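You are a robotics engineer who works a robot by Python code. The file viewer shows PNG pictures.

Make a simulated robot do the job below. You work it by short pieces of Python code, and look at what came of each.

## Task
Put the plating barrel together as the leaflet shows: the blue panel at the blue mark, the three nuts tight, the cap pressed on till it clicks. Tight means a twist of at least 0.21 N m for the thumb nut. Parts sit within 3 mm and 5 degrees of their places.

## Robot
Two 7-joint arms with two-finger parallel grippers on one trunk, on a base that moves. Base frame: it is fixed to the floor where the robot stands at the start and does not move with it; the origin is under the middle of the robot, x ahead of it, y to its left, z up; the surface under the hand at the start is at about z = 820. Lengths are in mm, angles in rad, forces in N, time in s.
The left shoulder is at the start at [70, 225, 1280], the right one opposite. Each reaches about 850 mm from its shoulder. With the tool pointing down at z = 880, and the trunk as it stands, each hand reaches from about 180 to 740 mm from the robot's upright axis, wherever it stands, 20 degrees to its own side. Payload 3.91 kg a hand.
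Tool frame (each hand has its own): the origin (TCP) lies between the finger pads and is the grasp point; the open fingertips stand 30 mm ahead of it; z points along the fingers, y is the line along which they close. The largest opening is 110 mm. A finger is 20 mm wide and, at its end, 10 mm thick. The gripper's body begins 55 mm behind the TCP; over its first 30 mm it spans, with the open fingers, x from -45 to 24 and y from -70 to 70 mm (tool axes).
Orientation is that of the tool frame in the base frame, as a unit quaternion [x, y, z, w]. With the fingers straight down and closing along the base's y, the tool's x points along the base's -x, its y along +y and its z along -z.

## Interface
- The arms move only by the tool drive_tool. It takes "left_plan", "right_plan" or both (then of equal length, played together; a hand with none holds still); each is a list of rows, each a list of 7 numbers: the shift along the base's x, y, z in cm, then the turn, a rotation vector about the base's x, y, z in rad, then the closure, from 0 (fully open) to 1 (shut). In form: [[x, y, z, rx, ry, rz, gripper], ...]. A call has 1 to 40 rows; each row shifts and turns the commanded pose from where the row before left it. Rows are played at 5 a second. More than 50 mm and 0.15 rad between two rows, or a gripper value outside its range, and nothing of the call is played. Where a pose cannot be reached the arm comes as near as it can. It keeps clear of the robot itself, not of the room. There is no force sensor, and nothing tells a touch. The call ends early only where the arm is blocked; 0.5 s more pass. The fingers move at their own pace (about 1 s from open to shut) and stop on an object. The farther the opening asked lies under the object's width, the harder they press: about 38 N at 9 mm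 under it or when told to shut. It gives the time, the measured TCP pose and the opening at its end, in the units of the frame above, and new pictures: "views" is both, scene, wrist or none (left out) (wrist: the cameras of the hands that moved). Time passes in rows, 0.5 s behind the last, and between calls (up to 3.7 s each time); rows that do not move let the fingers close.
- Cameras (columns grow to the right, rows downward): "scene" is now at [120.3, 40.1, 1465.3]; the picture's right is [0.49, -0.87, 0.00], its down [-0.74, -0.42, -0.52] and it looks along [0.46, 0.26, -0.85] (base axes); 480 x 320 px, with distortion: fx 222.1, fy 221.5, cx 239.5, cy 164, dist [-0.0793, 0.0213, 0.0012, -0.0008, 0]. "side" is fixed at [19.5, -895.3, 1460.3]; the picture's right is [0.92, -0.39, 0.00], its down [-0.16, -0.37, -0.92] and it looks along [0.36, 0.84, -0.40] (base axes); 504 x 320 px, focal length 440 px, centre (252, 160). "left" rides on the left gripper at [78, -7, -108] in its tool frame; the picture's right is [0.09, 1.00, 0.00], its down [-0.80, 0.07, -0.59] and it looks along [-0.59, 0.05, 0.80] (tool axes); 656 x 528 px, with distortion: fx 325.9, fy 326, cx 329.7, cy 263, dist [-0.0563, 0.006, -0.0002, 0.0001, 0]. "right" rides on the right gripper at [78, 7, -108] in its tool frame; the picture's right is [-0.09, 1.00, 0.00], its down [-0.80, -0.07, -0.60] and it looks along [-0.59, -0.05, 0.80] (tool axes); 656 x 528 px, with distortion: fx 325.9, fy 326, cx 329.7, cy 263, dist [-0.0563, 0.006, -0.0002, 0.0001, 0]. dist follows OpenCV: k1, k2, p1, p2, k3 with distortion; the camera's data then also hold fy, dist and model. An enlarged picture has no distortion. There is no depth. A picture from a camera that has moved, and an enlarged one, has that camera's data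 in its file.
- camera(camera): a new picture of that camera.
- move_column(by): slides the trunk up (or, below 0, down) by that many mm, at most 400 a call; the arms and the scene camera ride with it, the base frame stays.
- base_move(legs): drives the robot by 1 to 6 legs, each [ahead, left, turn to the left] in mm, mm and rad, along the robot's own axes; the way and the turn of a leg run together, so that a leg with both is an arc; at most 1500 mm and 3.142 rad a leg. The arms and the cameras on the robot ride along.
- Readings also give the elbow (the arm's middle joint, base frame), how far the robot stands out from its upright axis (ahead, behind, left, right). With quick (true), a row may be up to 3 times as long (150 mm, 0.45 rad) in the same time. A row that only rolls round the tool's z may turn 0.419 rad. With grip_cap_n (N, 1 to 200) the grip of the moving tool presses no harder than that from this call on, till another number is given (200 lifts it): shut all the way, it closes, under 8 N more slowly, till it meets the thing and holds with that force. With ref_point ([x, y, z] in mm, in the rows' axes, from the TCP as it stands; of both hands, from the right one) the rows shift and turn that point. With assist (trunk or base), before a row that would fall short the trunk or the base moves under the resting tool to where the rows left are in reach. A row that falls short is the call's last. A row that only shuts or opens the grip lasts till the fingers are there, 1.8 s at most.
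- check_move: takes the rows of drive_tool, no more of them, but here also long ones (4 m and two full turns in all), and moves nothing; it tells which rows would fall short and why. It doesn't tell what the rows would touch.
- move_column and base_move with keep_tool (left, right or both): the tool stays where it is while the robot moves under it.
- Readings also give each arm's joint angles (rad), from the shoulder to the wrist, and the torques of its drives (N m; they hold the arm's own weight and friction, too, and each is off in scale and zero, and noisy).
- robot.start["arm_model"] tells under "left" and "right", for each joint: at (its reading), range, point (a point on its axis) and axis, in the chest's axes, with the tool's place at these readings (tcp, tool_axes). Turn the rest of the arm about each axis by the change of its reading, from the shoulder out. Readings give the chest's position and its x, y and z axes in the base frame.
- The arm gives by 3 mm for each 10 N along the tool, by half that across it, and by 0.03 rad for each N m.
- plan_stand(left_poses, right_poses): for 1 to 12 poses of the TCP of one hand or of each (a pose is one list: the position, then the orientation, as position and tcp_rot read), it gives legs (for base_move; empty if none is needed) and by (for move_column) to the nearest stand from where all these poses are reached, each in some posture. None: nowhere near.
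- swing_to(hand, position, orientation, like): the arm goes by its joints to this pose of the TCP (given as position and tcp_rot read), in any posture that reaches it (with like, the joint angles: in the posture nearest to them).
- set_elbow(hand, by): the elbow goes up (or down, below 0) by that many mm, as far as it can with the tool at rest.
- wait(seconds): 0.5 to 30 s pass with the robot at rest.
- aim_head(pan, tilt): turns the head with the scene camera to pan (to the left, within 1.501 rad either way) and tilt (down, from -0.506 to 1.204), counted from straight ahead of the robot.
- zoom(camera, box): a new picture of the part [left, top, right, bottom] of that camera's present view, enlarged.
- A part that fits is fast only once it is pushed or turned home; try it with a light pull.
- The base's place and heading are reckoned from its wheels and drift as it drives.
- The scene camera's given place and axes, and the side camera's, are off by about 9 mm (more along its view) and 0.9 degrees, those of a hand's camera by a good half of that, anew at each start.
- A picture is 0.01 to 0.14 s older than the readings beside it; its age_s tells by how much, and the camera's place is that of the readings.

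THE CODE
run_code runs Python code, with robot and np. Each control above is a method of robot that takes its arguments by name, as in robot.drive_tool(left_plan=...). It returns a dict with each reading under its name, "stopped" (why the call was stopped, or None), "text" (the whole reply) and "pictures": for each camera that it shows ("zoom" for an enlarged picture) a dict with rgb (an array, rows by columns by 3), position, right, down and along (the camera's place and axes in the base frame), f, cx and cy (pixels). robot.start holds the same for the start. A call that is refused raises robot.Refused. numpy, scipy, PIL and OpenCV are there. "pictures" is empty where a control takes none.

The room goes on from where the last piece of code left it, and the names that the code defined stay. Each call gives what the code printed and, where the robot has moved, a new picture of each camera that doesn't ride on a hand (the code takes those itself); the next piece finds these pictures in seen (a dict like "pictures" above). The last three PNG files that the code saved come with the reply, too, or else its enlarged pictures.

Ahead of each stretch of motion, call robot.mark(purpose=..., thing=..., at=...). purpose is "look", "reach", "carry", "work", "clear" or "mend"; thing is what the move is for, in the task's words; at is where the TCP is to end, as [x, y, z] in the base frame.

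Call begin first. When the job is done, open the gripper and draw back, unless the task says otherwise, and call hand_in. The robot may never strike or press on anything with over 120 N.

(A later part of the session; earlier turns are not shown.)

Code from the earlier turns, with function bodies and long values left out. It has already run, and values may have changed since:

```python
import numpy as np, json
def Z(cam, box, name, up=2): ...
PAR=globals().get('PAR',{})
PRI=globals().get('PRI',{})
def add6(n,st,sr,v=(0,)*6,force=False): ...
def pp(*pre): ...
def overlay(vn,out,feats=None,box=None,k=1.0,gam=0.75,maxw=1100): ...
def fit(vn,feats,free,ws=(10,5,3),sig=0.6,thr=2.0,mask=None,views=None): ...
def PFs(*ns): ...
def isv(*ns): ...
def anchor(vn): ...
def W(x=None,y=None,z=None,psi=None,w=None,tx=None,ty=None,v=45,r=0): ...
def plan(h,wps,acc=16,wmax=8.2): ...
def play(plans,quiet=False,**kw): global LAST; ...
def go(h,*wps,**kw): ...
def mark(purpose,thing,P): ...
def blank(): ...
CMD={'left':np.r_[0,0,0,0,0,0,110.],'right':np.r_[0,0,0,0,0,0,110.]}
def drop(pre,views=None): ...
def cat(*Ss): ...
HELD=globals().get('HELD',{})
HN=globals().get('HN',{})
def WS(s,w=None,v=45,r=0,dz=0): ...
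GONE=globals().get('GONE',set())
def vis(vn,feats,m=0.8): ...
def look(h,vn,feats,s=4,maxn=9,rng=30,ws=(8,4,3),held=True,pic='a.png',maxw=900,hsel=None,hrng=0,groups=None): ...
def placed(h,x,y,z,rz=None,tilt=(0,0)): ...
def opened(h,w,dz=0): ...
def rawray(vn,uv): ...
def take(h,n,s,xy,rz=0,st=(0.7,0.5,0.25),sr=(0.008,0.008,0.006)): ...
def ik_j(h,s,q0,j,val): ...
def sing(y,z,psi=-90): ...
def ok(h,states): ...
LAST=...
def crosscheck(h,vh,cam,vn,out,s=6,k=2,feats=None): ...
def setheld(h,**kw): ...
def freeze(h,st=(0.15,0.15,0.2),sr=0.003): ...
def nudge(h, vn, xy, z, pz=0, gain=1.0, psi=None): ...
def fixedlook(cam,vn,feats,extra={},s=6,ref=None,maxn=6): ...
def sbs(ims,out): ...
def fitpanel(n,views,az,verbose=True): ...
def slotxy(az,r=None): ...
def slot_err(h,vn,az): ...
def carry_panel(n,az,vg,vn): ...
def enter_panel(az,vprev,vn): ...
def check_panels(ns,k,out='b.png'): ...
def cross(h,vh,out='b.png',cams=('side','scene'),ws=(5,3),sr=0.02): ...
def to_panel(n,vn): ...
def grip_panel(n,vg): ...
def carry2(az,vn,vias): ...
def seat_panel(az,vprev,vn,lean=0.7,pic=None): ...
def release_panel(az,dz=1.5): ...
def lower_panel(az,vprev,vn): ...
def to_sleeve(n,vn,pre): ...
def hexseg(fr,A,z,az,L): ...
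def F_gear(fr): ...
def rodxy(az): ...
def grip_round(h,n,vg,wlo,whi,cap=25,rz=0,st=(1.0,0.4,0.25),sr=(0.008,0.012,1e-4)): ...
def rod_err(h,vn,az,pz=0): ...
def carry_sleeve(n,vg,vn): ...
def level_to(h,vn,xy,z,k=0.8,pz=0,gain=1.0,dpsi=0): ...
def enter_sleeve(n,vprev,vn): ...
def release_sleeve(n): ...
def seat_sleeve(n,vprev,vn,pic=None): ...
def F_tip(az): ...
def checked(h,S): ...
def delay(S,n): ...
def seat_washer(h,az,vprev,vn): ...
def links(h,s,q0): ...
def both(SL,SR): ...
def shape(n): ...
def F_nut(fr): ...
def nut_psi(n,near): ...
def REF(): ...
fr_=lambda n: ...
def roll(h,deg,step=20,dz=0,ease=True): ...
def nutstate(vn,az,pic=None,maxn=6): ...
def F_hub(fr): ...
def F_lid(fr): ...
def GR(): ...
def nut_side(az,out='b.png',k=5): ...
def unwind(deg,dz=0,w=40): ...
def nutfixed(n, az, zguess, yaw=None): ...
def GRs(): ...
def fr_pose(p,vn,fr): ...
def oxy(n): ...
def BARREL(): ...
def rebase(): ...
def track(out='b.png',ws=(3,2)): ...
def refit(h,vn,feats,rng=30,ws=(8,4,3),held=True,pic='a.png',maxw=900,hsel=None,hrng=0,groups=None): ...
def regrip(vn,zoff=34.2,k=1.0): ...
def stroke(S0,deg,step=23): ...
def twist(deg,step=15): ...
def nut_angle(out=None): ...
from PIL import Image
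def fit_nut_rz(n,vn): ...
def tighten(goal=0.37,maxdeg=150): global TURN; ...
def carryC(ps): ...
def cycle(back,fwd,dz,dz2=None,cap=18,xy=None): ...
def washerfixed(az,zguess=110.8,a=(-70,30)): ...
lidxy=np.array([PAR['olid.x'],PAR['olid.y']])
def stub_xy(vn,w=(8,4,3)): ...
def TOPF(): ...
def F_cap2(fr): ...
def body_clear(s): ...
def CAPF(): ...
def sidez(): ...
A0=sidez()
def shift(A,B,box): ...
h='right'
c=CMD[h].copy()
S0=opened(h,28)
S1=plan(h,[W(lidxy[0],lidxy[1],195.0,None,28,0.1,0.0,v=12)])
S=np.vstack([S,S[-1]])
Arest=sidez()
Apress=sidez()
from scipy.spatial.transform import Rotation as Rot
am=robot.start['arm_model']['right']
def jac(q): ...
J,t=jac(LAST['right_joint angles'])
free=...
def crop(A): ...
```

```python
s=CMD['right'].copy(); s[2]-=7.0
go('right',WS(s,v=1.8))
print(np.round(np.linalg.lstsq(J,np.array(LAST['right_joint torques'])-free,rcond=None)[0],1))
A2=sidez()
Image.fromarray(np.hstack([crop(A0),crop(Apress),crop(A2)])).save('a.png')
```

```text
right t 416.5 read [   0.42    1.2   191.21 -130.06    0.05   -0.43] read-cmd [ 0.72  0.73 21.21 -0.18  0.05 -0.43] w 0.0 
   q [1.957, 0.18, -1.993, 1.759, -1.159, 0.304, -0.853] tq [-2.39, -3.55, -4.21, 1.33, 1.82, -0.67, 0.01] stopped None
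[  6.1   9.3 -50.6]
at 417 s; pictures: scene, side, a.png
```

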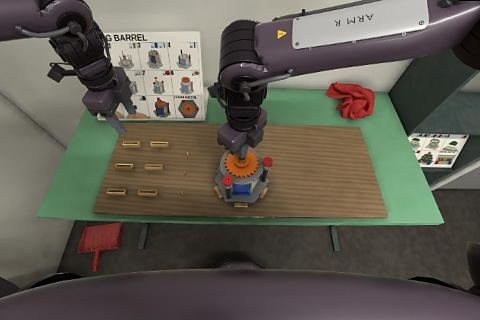

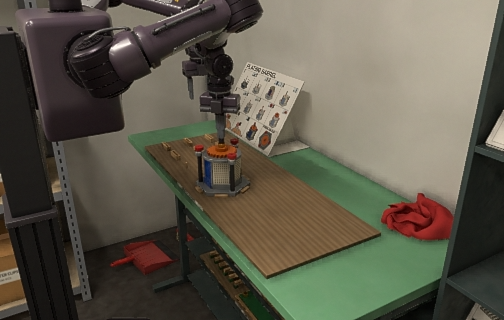

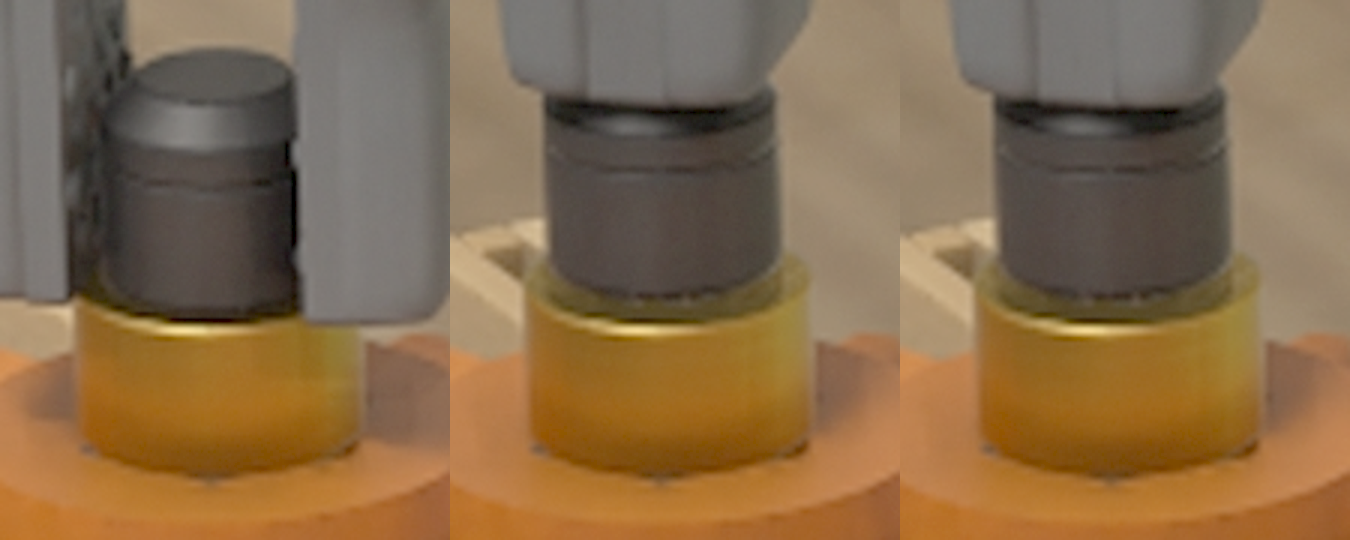

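```python
h='right'; c=CMD[h].copy()
S1=plan(h,[W(-0.45,0.75,194.0,None,0,0,0,v=8)]); CMD[h]=S1[-1].copy()
S2=opened(h,30); CMD[h]=S2[-1].copy()
S3=plan(h,[W(z=177.5,v=8)]); CMD[h]=c
S=cat(S1,S2,S3); print(np.round(S,1))
mark('reach','cap',[-0.45,0.75,177.5])
play({h:checked(h,S)})
A3=sidez()
add6('ocap',(0.5,0.5,1.0),(0.01,0.01,1e-3),(-0.45,0.75,144.5,0,0,0),force=True); GONE.discard('cap')
look('right','R64',{k:f for k,f in CAPF().items() if not k.startswith('cap_')},s=3,maxw=1000,pic=None)
fit('R64',vis('R64',PFs('cap')),isv('ocap'),ws=(6,3)); pp('ocap'); overlay('R64','b.png',maxw=900)
Image.fromarray(np.hstack([crop(A0),crop(A2),crop(A3)])).save('a.png')
```

```text
[[  -0.3    0.5  170.  -129.9    0.     0.     0. ]
 [  -0.3    0.5  175.1 -129.9    0.     0.     0. ]
 [  -0.4    0.6  182.  -129.9    0.     0.     0. ]
 [  -0.4    0.7  188.9 -129.9    0.     0.     0. ]
 [  -0.4    0.8  194.  -129.9    0.     0.     0. ]
 [  -0.4    0.8  194.  -129.9    0.     0.    30. ]
 [  -0.4    0.8  189.1 -129.9    0.     0.    30. ]
 [  -0.4    0.8  182.4 -129.9    0.     0.    30. ]
 [  -0.4    0.8  177.5 -129.9    0.     0.    30. ]]
right t 418.9 read [   0.56    1.69  177.11 -130.06   -0.3     0.42] read-cmd [ 1.01  0.94 -0.39 -0.18 -0.3   0.42] w 30.0 
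   q [1.95, 0.171, -2.016, 1.766, -1.134, 0.297, -0.841] tq [14.28, 1.5, 6.11, -1.17, -0.02, 0.04, 0.01] stopped None
n 180 med 0.49 inl 0.78 sig [0.04 0.04 0.07]
seen [  -0.26    0.74  177.78 -129.98   -0.23    0.4 ] seen-cmd [ 0.19 -0.01  0.28 -0.1  -0.23  0.4 ]
ocap x=-0.42(0.11) y=0.72(0.11) z=144.97(0.29) rx=-0.12d(0.25) ry=-0.16d(0.24) rz=0.00d(0.06)
at 419 s; pictures: scene, side, z.png, b.png, a.png
```

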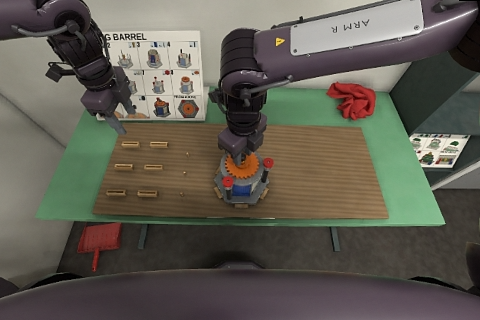

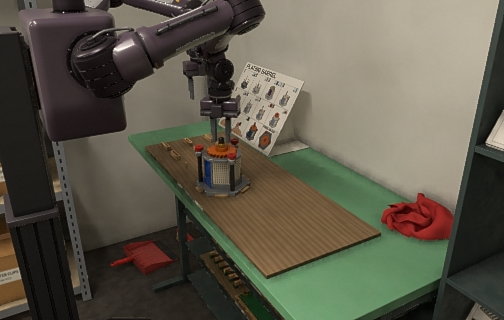

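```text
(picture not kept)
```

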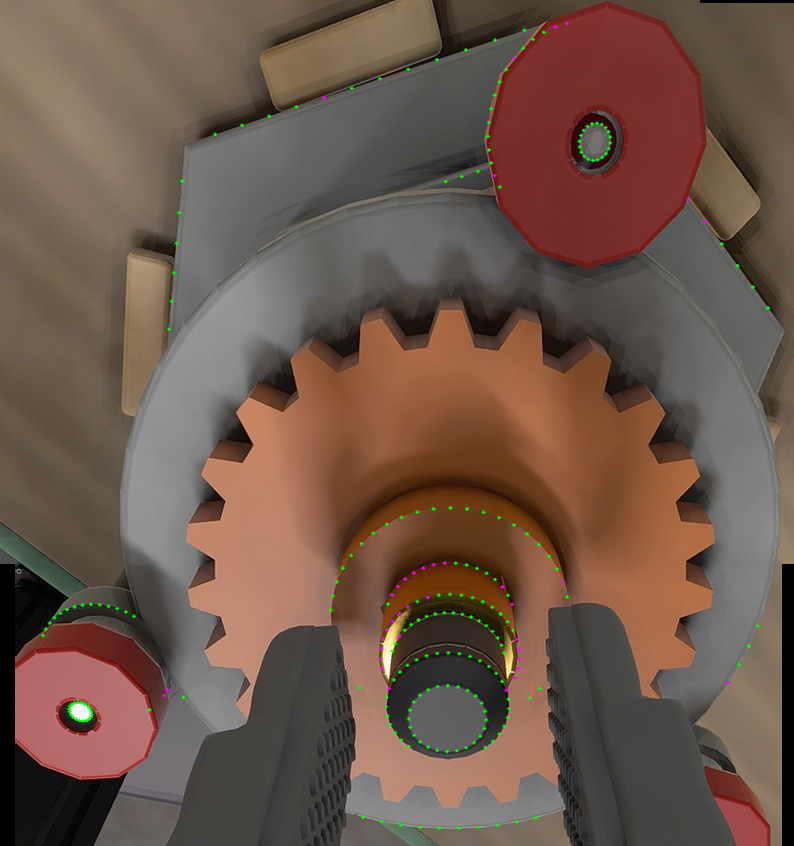

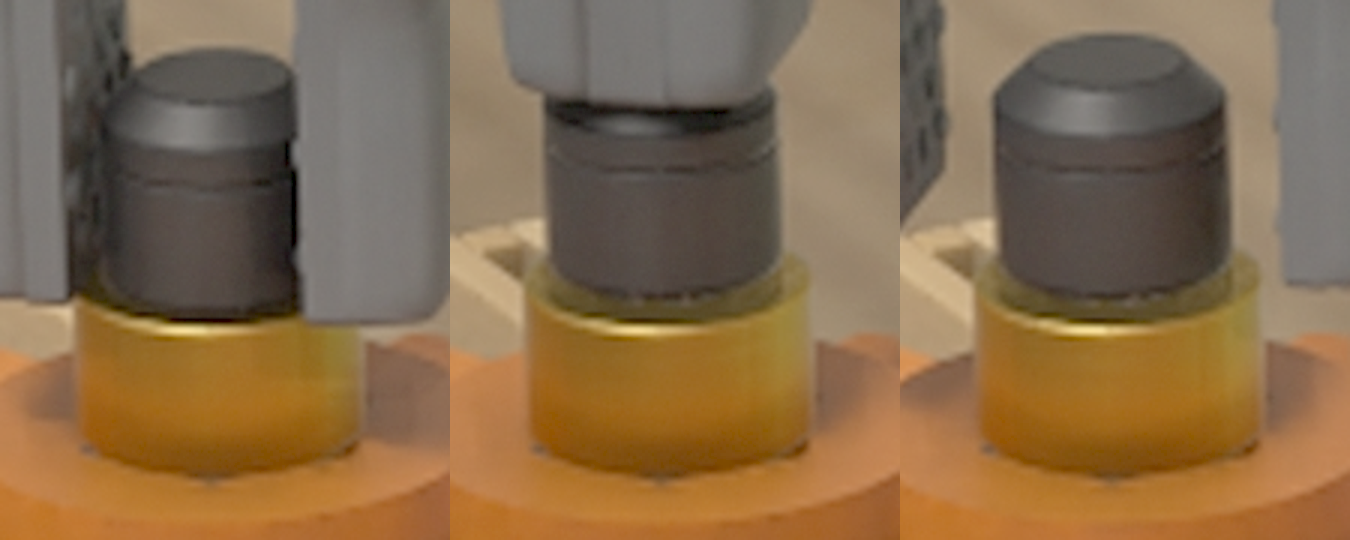

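```python
def force(): 
    J,_=jac(LAST['right_joint angles']); return np.round(np.linalg.lstsq(J,np.array(LAST['right_joint torques'])-free,rcond=None)[0],1)
def cmp(A,B):
    out={}
    for nm,bx in dict(cap=(208,90,250,150),finger=(262,20,335,200),gear=(30,230,300,310)).items():
        try: out[nm]=shift(A,B,bx)
        except Exception as e: out[nm]='fail'
    return out
mark('work','cap',[-0.45,0.75,179])
play({h:opened(h,0)},grip_cap_n=200); A4=sidez(); print(force(),cmp(A3,A4))
s=CMD[h].copy(); s[2]+=1.8; go(h,WS(s,v=1.0)); A5=sidez(); print(force(),cmp(A4,A5))
Image.fromarray(np.hstack([crop(A3),crop(A4),crop(A5)])).save('a.png')
```

```text
right t 419.6 read [  -0.95    0.62  177.11 -130.21    0.13    0.59] read-cmd [-0.5  -0.13 -0.39 -0.33  0.13  0.59] w 16.6 
   q [1.948, 0.18, -2.014, 1.773, -1.131, 0.291, -0.841] tq [14.63, 0.99, 6.43, -0.63, 0.26, 0.27, 0.01] stopped None
[-1.1  1.1  0.6] {'cap': array([-0.12, -0.04], dtype=float32), 'finger': array([-3.76, -1.  ], dtype=float32), 'gear': array([-0.04, -0.01], dtype=float32)}
right t 420.5 read [  -1.14    0.74  177.11 -130.16    0.11    0.34] read-cmd [-0.69 -0.01 -2.19 -0.28  0.11  0.34] w 16.4 
   q [1.948, 0.18, -2.014, 1.777, -1.131, 0.288, -0.838] tq [16.44, 1.61, 7.7, -1.24, 0.46, -0.04, -0.01] stopped None
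[-0.3  1.4  5.1] {'cap': array([-0.01, -0.01], dtype=float32), 'finger': array([-0.05, -0.01], dtype=float32), 'gear': array([-0.  , -0.01], dtype=float32)}
at 421 s; pictures: scene, side, a.png
```

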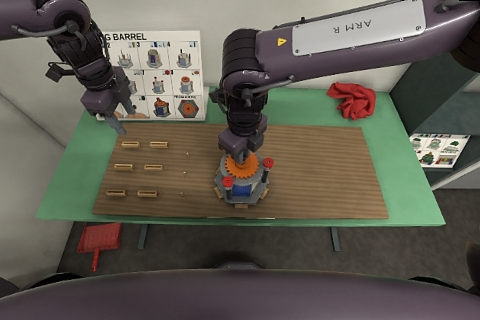

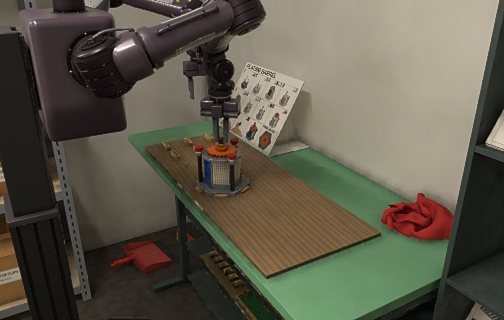

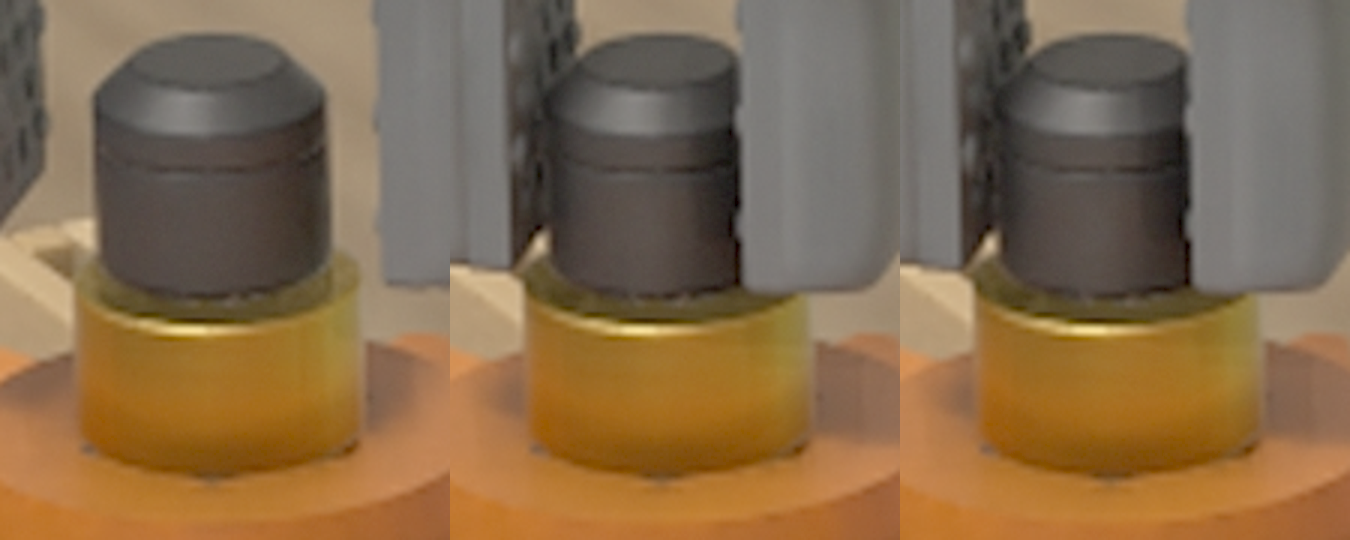

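```python
s=CMD[h].copy(); s[2]=177.3-7.0; go(h,WS(s,v=3.0)); A6=sidez(); print(force(),cmp(A5,A6))
Image.fromarray(np.hstack([crop(A0),crop(A5),crop(A6)])).save('a.png')
```

```text
right t 421.4 read [  -1.14    0.74  177.01 -130.21    0.13   -0.02] read-cmd [-0.69 -0.01  6.71 -0.33  0.13 -0.02] w 16.4 
   q [1.944, 0.176, -2.016, 1.77, -1.131, 0.284, -0.841] tq [9.52, -0.15, 3.2, -0.76, 0.99, -0.52, -0.04] stopped None
[  3.2   4.6 -16.4] {'cap': array([0.  , 0.03], dtype=float32), 'finger': array([-0.06, -0.01], dtype=float32), 'gear': array([-0.,  0.], dtype=float32)}
at 421 s; pictures: scene, side, a.png
```

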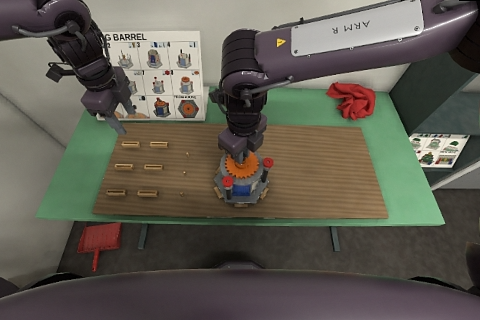

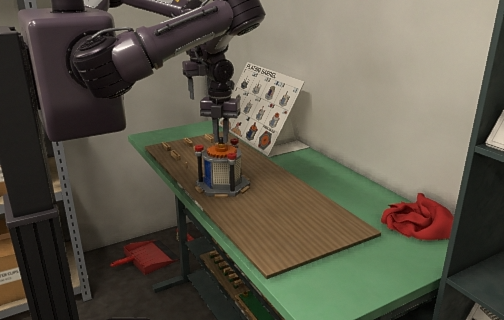

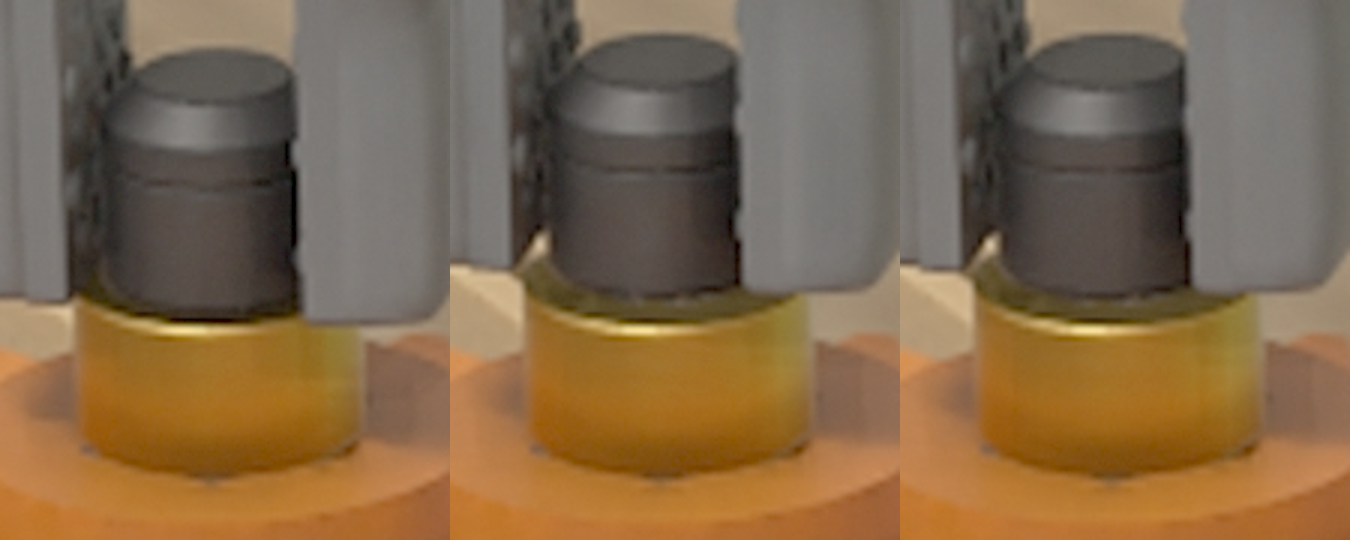

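```python
s=CMD[h].copy(); s[2]=180.9; go(h,WS(s,v=4.0)); A7=sidez(); print(force(),cmp(A6,A7))
Image.fromarray(np.hstack([crop(A0),crop(A6),crop(A7)])).save('a.png')
```

```text
right t 422.5 read [   0.02    2.34  181.11 -130.06    0.13   -0.02] read-cmd [ 0.47  1.59  0.21 -0.18  0.13 -0.02] w 16.4 
   q [1.953, 0.183, -2.007, 1.778, -1.136, 0.29, -0.84] tq [15.14, 2.15, 6.64, -0.66, -0.06, 0.12, 0.01] stopped None
[-1.1 -0.6  2.8] {'cap': 'fail', 'finger': array([ 0.11, -0.75], dtype=float32), 'gear': array([-0.  , -0.01], dtype=float32)}
at 422 s; pictures: scene, side, a.png
```

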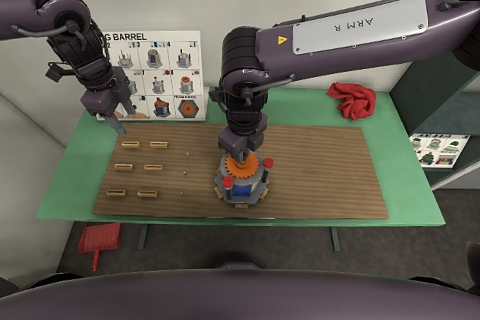

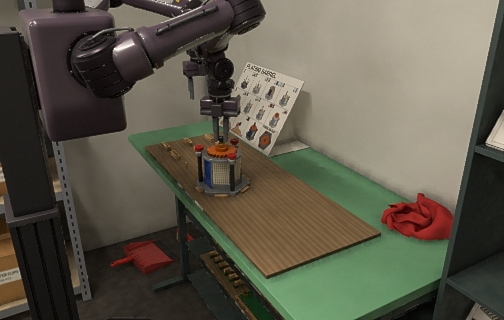

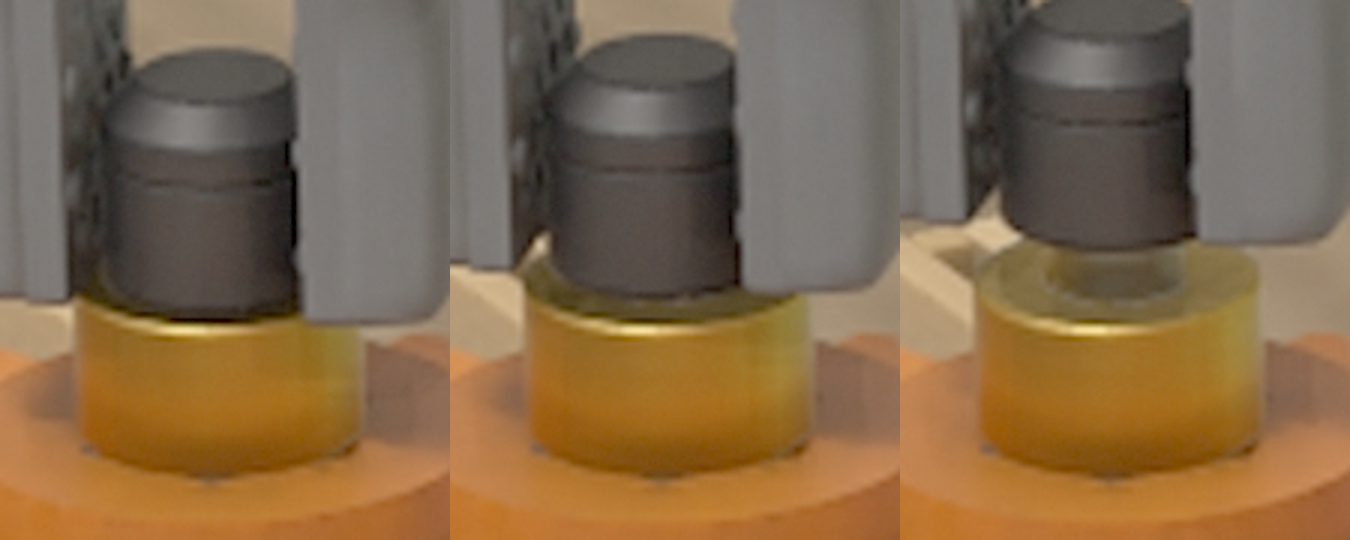

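```python
HELD['right']='cap'; n=HN['right']; print(n)
for a,v,sg in [('x',0.0,0.7),('y',-0.08,0.3),('z',-32.8,0.4),('rx',0.004,0.006),('ry',0.0,0.008)]:
    PAR[n+'.'+a]=v; PRI[n+'.'+a]=(v,sg)
drop('held'); drop('cap_')
s=CMD['right'].copy(); s[2]+=8.5
mark('mend','cap',s[:3])
go('right',WS(s,v=6))
look('right','R65',{k:f for k,f in CAPF().items() if not k.startswith('cap_')},s=3,maxw=1000); Z('side',[205,126,241,150],'b.png')
```

```text
hcap
right t 423.4 read [  -2.05    1.63  188.61 -130.06    0.13   -0.02] read-cmd [-1.6   0.88 -0.79 -0.18  0.13 -0.02] w 16.4 
   q [1.967, 0.187, -1.995, 1.785, -1.148, 0.305, -0.836] tq [14.93, 1.37, 6.09, -1.11, -0.2, 0.17, -0.02] stopped None
hcap x=0.21(0.14) y=-0.13(0.07) z=-32.64(0.25) rx=0.15d(0.25) ry=-0.58d(0.24) rz=-154.96d(0.01)
part foot [ -1.44   0.94 156.19] tilt [-0.34  0.29] yaw 75.07
n 179 med 0.45 inl 0.83 sig [0.05 0.05 0.07]
seen [  -1.19    0.9   188.83 -129.97    0.2     0.03] seen-cmd [-0.74  0.15 -0.57 -0.08  0.2   0.03]
at 423 s; pictures: scene, side, a.png, b.png
```

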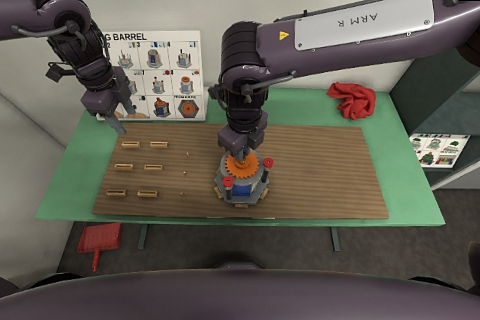

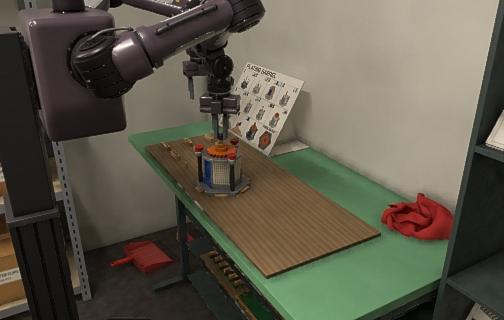

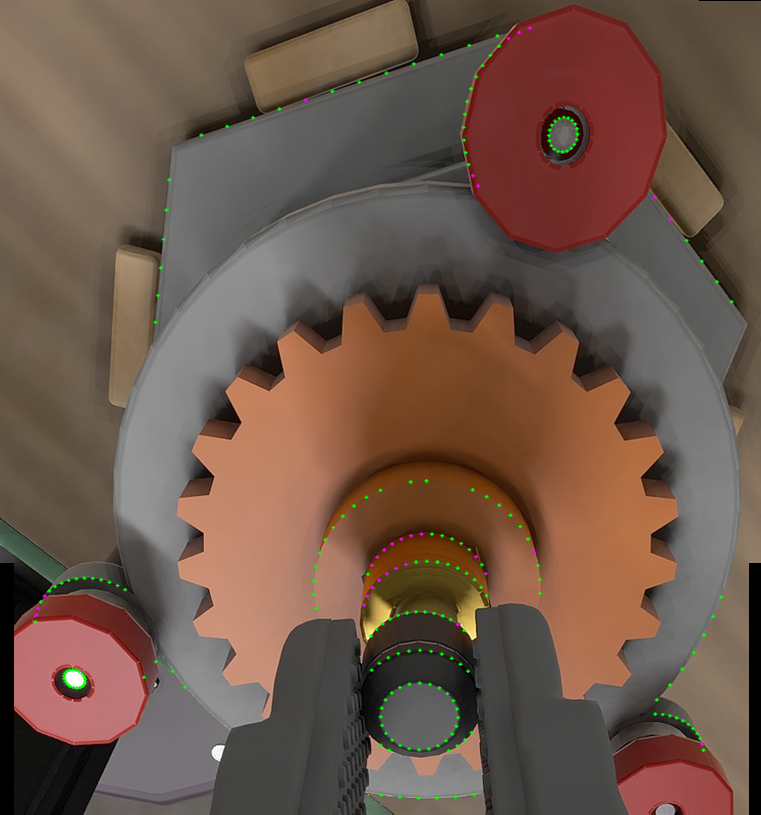

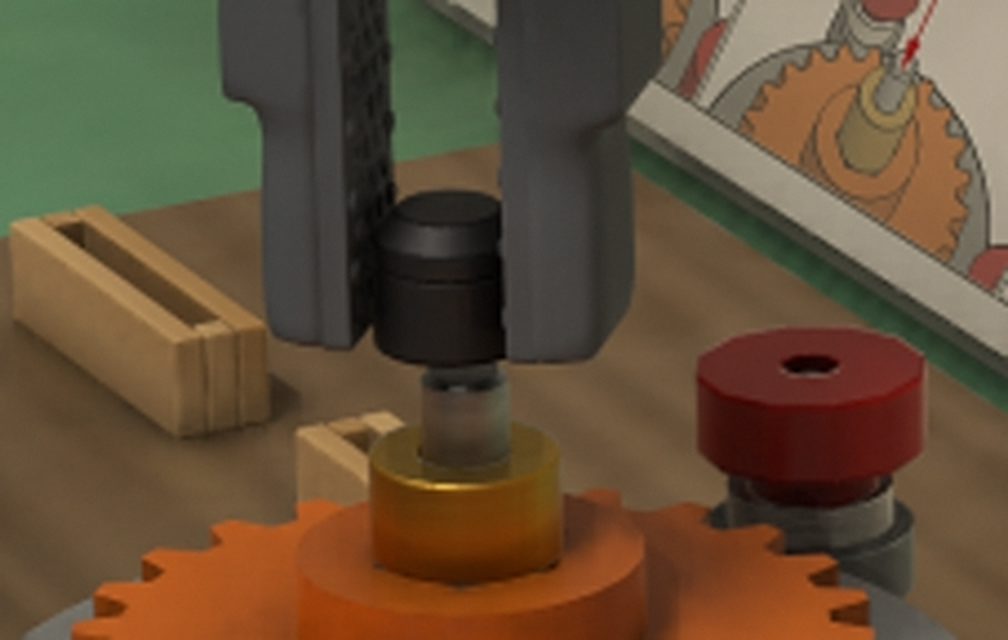

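```python
def CAPF2(): return {k:f for k,f in CAPF().items() if not k.startswith('cap_')}
t=level_to('right','R65',lidxy,150.2,gain=1.2,k=0.0); print(t)
t1=t.copy(); t1[2]=CMD['right'][2]-1.5
go('right',WS(t1,v=2,r=0.6),WS(t,v=3.5))
look('right','R66',CAPF2(),s=3,maxw=1000,pic=None); Z('side',[205,130,241,154],'b.png'); print(force())
```

```text
[   0.17    0.34  182.84 -129.97    0.2     0.03]
right t 424.5 read [   0.42    1.2   183.31 -130.06    0.09    0.08] read-cmd [ 0.24  0.86  0.47 -0.09 -0.11  0.06] w 16.4 
   q [1.957, 0.183, -2.004, 1.777, -1.141, 0.297, -0.843] tq [14.44, 2.33, 6.09, -0.81, 0.03, -0.13, 0.02] stopped None
hcap x=-0.16(0.13) y=-0.05(0.06) z=-32.32(0.25) rx=0.32d(0.24) ry=0.02d(0.21) rz=-154.96d(0.01)
part foot [  0.35   0.69 151.41] tilt [-0.06 -0.15] yaw 75.08
n 174 med 0.46 inl 0.82 sig [0.04 0.04 0.07]
seen [   0.35    0.47  183.73 -129.96    0.13    0.1 ] seen-cmd [ 0.17  0.13  0.89  0.   -0.07  0.08]
[ 0.1 -0.4  0.3]
at 424 s; pictures: scene, side, z.png, b.png
```

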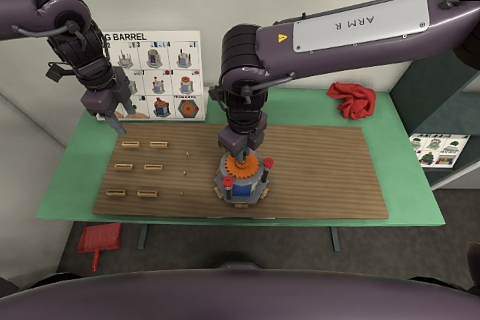

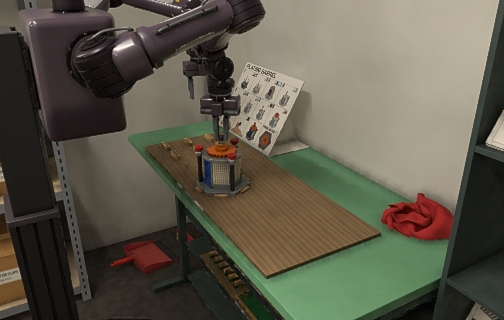

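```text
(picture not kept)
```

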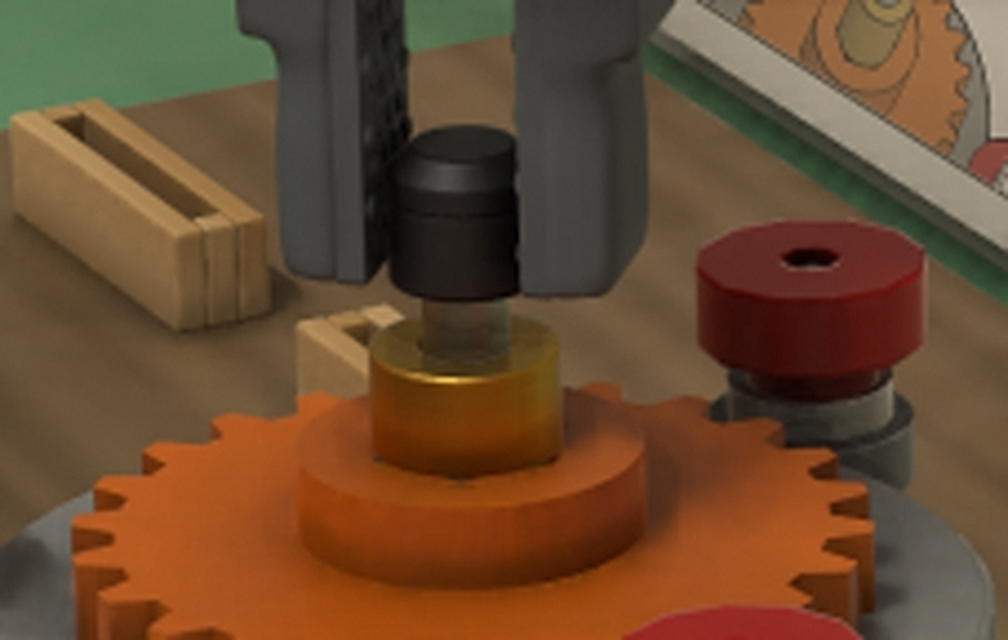

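```python
t=level_to('right','R66',lidxy,136.8,gain=0.7,k=0.0); print(t)
mark('work','cap',[*lidxy,175.8])
go('right',WS(t,v=3.3))
A8=sidez(); print(force())
look('right','R67',CAPF2(),s=3,maxw=1000,pic=None)
Image.fromarray(np.hstack([crop(A0),crop(A6),crop(A8)])).save('a.png')
```

```text
[  -0.11    0.32  169.12 -129.96    0.13    0.1 ]
right t 425.6 read [   0.1     0.02  175.81 -130.06    0.07   -0.17] read-cmd [ 0.21 -0.29  6.69 -0.09 -0.06 -0.28] w 16.4 
   q [1.937, 0.178, -2.014, 1.766, -1.133, 0.279, -0.846] tq [8.27, 0.24, 2.19, -0.44, 0.77, -0.49, 0.01] stopped None
[  3.2   3.5 -19.3]
hcap x=-0.17(0.13) y=-0.05(0.07) z=-32.29(0.25) rx=0.32d(0.25) ry=-0.00d(0.22) rz=-154.96d(0.01)
part foot [ -0.15   0.45 143.52] tilt [-0.06 -0.25] yaw 75.04
n 166 med 0.45 inl 0.81 sig [0.05 0.04 0.07]
seen [  -0.23    0.21  175.81 -130.      0.15   -0.01] seen-cmd [-0.11 -0.11  6.69 -0.03  0.02 -0.11]
at 426 s; pictures: scene, side, z.png, a.png
```

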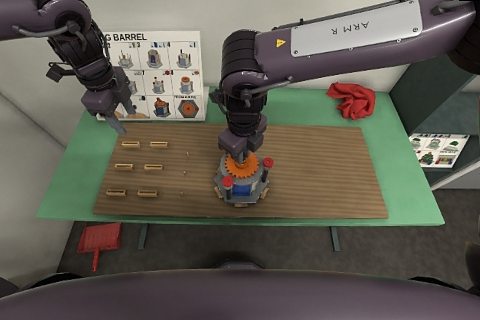

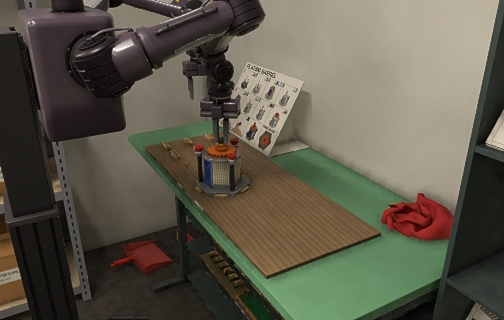

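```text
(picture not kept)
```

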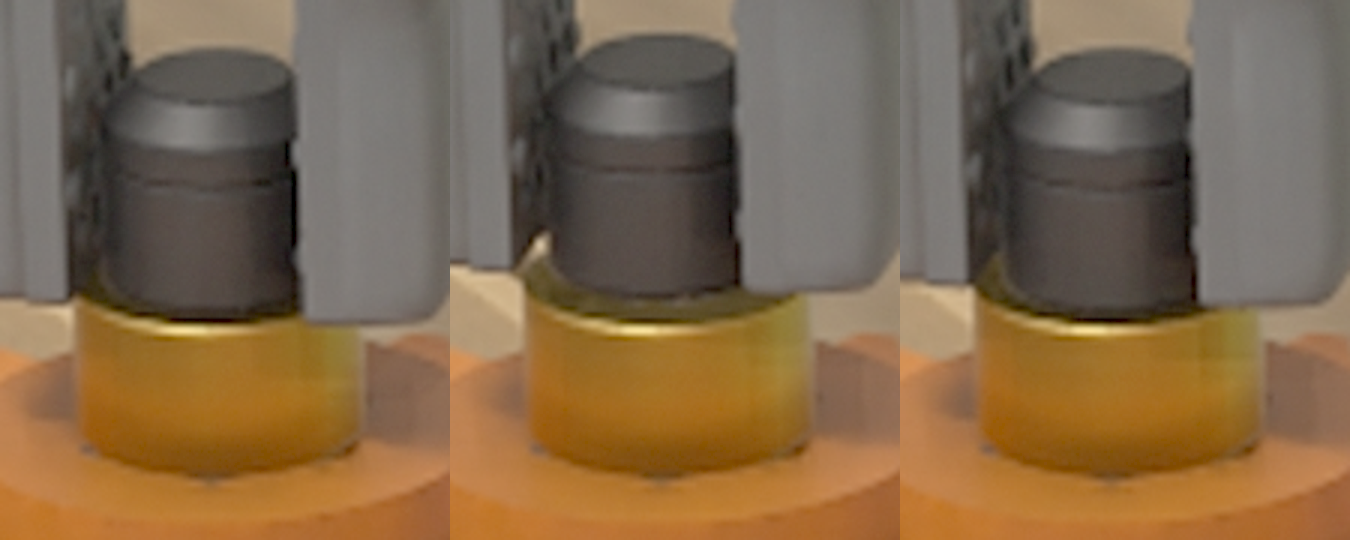

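```python
s=CMD[h].copy(); s1=s.copy(); s1[2]=175.3; s[2]=176.9
go(h,WS(s1,v=3.0,r=0.5),WS(s,v=1.0)); A9=sidez(); print(force(),cmp(A8,A9))
Image.fromarray(np.hstack([crop(A0),crop(A8),crop(A9)])).save('a.png')
```

```text
right t 426.8 read [   0.21    0.11  175.91 -130.06    0.13   -0.02] read-cmd [ 0.32 -0.2  -0.99 -0.09  0.   -0.13] w 16.4 
   q [1.941, 0.182, -2.011, 1.773, -1.134, 0.279, -0.843] tq [15.58, 2.4, 6.55, -0.9, -0.04, -0.13, 0.02] stopped None
[-0.3 -0.9  3.2] {'cap': array([-0.01, -0.03], dtype=float32), 'finger': array([ 0.02, -0.01], dtype=float32), 'gear': array([ 0.01, -0.01], dtype=float32)}
at 427 s; pictures: scene, side, a.png
```

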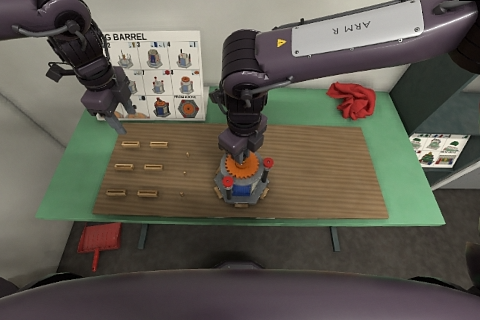

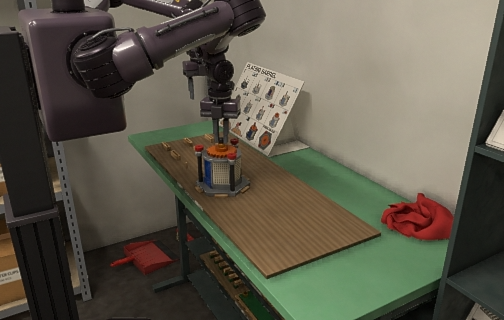

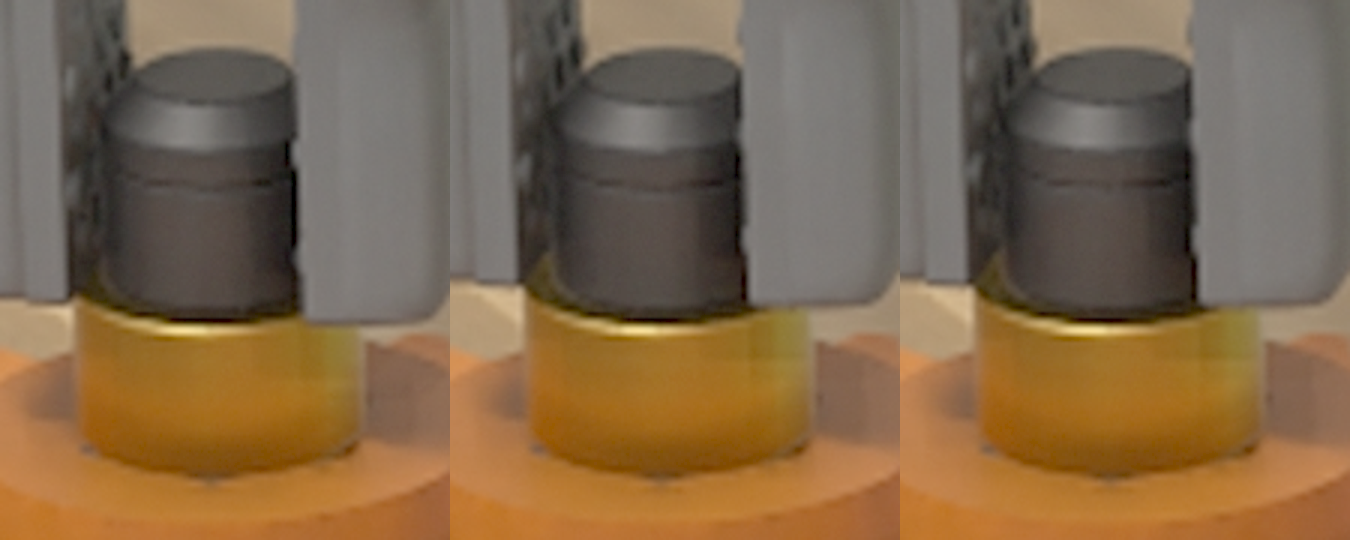

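```python
s=CMD[h].copy(); s[2]+=0.5
go(h,WS(s,v=0.5)); A10=sidez(); print(force(),cmp(A8,A10))
Image.fromarray(np.hstack([crop(A8),crop(A9),crop(A10)])).save('a.png')
```

```text
right t 427.3 read [   0.2     0.01  175.91 -130.06    0.13   -0.02] read-cmd [ 0.31 -0.3  -1.49 -0.09  0.   -0.13] w 16.4 
   q [1.941, 0.182, -2.011, 1.775, -1.134, 0.279, -0.841] tq [14.98, 2.36, 6.25, -1.14, -0.03, -0.14, -0.01] stopped None
[ 0.5 -0.5  1.3] {'cap': array([-0.01, -0.03], dtype=float32), 'finger': array([0.02, 0.  ], dtype=float32), 'gear': array([ 0.01, -0.01], dtype=float32)}
at 427 s; pictures: scene, side, a.png
```

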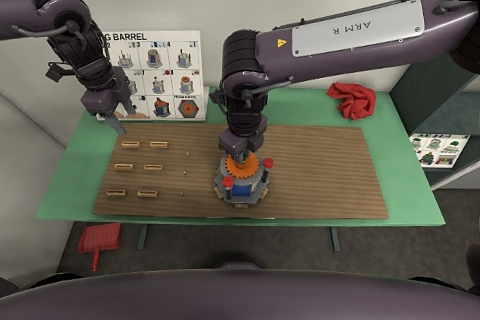

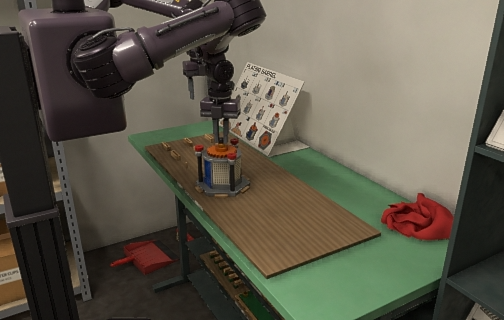

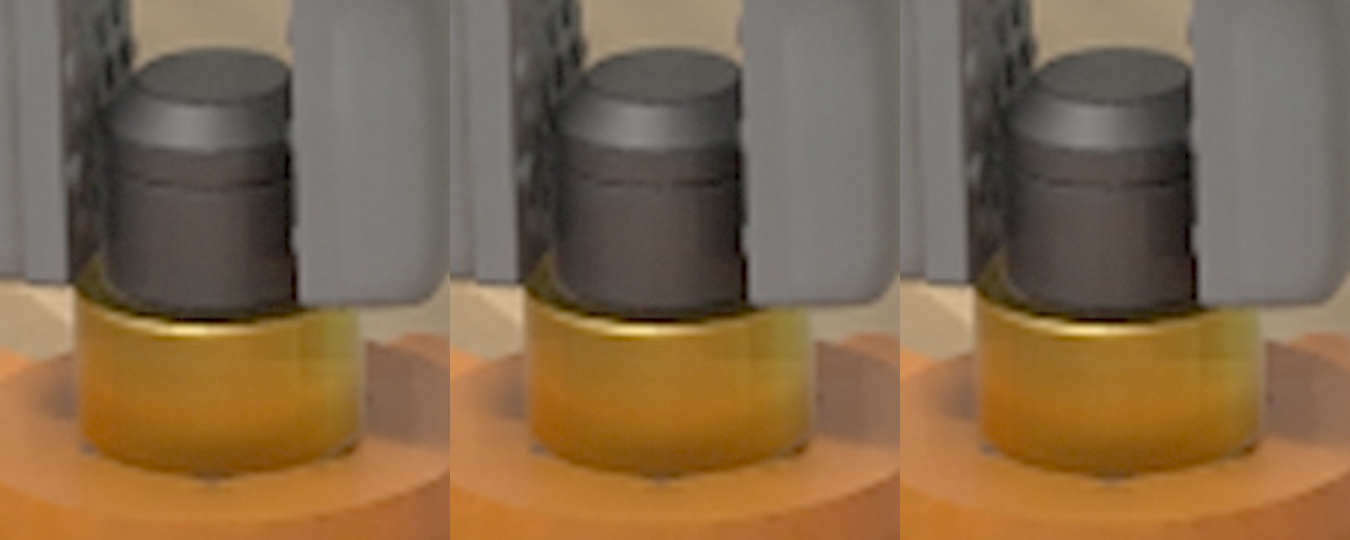

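```python
T=[]
for i in range(12):
    r=robot.camera(camera='side')
    if 'right_joint torques' in r: T.append(r['right_joint torques'])
print(len(T)); 
if T:
    T=np.array(T); print(T.mean(0),T.std(0)); print(np.round(np.linalg.lstsq(J,T.mean(0)-free,rcond=None)[0],1))
else: print(r.keys())
blank()
```

```text
0
dict_keys(['stopped', 'text', 'taken', 'pictures'])
at 427 s; pictures: z.png
```

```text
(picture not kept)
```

```python
s=CMD[h].copy(); s[2]+=0.8
go(h,WS(s,v=0.8)); A11=sidez(); print(force(),cmp(A8,A11))
Image.fromarray(np.hstack([crop(A8),crop(A10),crop(A11)])).save('a.png')
```

```text
right t 427.8 read [   0.21    0.11  175.91 -130.06    0.09    0.08] read-cmd [ 0.32 -0.2  -2.29 -0.09 -0.04 -0.02] w 16.4 
   q [1.941, 0.183, -2.011, 1.777, -1.134, 0.279, -0.841] tq [16.42, 2.92, 7.03, -1.05, -0.07, -0.21, 0.01] stopped None
[-0.2 -1.5  5.7] {'cap': array([-0.  , -0.04], dtype=float32), 'finger': array([0.03, 0.  ], dtype=float32), 'gear': array([ 0.01, -0.01], dtype=float32)}
at 428 s; pictures: scene, side, a.png
```

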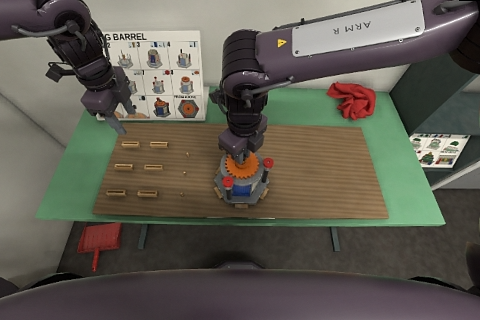

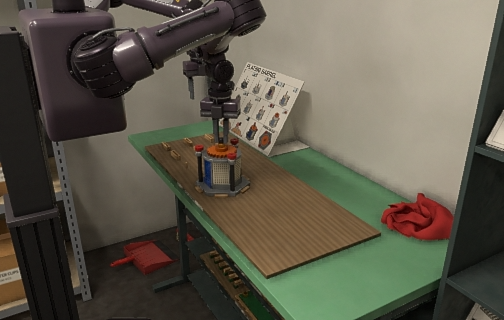

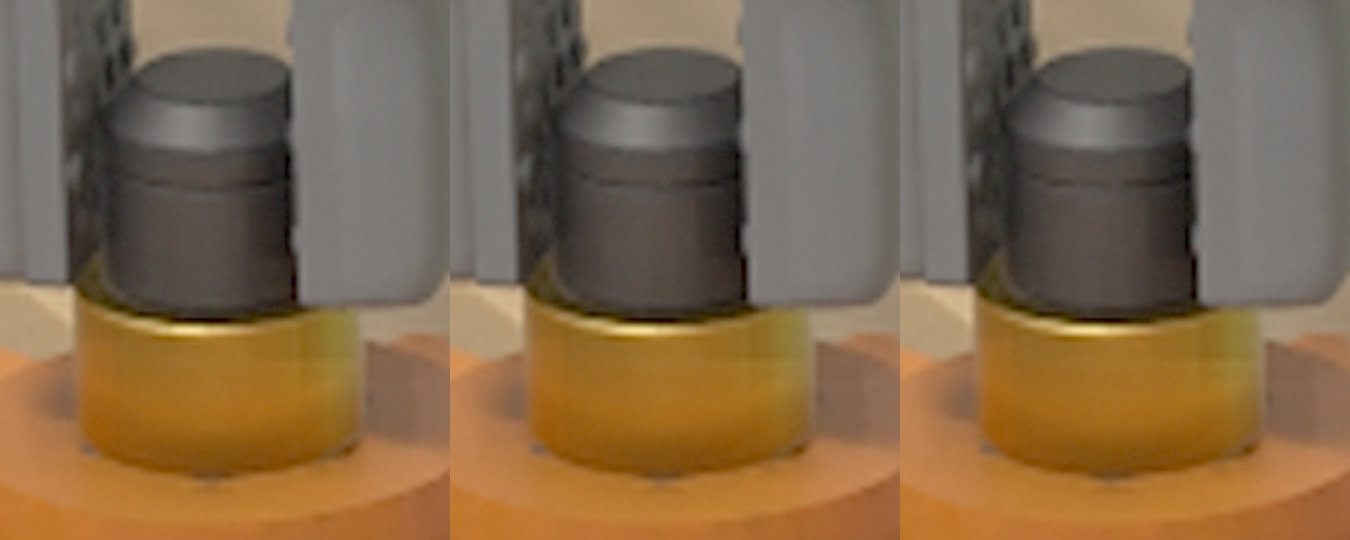

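```python
h='right'; c=CMD[h].copy()
S0=plan(h,[W(z=176.2,v=2.5)]); CMD[h]=S0[-1].copy()
S1=opened(h,44); CMD[h]=S1[-1].copy()
S2=plan(h,[W(z=215,v=26,r=18),W(50,-290,240,-115,56,0,0,v=42)]); CMD[h]=c
S=cat(S0,S1,S2); print(np.round(S,1))
mark('clear','cap',[50,-290,240])
play({h:checked(h,S)})
placed('right',*lidxy,143.2)
A12=sidez(); print(cmp(A8,A12))
Image.fromarray(np.hstack([crop(A8),crop(A3),crop(A12)])).save('a.png')
Z('side',[172,130,272,200],'b.png'); Z('scene',[200,132,285,212],'c.png')
```

```text
[[  -0.1    0.3  178.2 -130.     0.1    0.1    0. ]
 [  -0.1    0.3  177.2 -130.     0.1    0.1    0. ]
 [  -0.1    0.3  176.2 -130.     0.1    0.1    0. ]
 [  -0.1    0.3  176.2 -130.     0.1    0.1   44. ]
 [  -0.1    0.3  184.5 -130.     0.1    0.1   44. ]
 [   0.2   -1.5  207.  -129.9    0.1    0.1   44.1]
 [   3.9  -22.8  217.  -128.8    0.1    0.1   45. ]
 [  10.4  -60.4  220.2 -126.8    0.1    0.1   46.5]
 [  17.4 -101.1  223.7 -124.7    0.1    0.1   48.2]
 [  24.4 -141.7  227.2 -122.6    0.1    0.1   49.9]
 [  31.4 -182.3  230.7 -120.5    0.     0.    51.6]
 [  38.4 -223.   234.2 -118.5    0.     0.    53.2]
 [  44.8 -259.7  237.4 -116.6    0.     0.    54.7]
 [  48.7 -282.2  239.3 -115.4    0.     0.    55.7]
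 [  50.  -290.   240.  -115.     0.     0.    56. ]]
right t 432.6 read [  50.91 -288.53  238.77 -115.29   -0.29    0.28] read-cmd [ 0.91  1.47 -1.23 -0.29 -0.29  0.28] w 55.4 
   q [2.304, 0.867, -2.365, 1.85, -1.262, 0.374, -1.817] tq [12.28, -4.27, 6.21, -1.37, -0.13, 0.18, -0.03] stopped None
{'cap': array([ 0.15, -0.02], dtype=float32), 'finger': array([3.88, 1.27], dtype=float32), 'gear': array([ 0.02, -0.06], dtype=float32)}
at 433 s; pictures: scene, side, a.png, b.png, c.png
```

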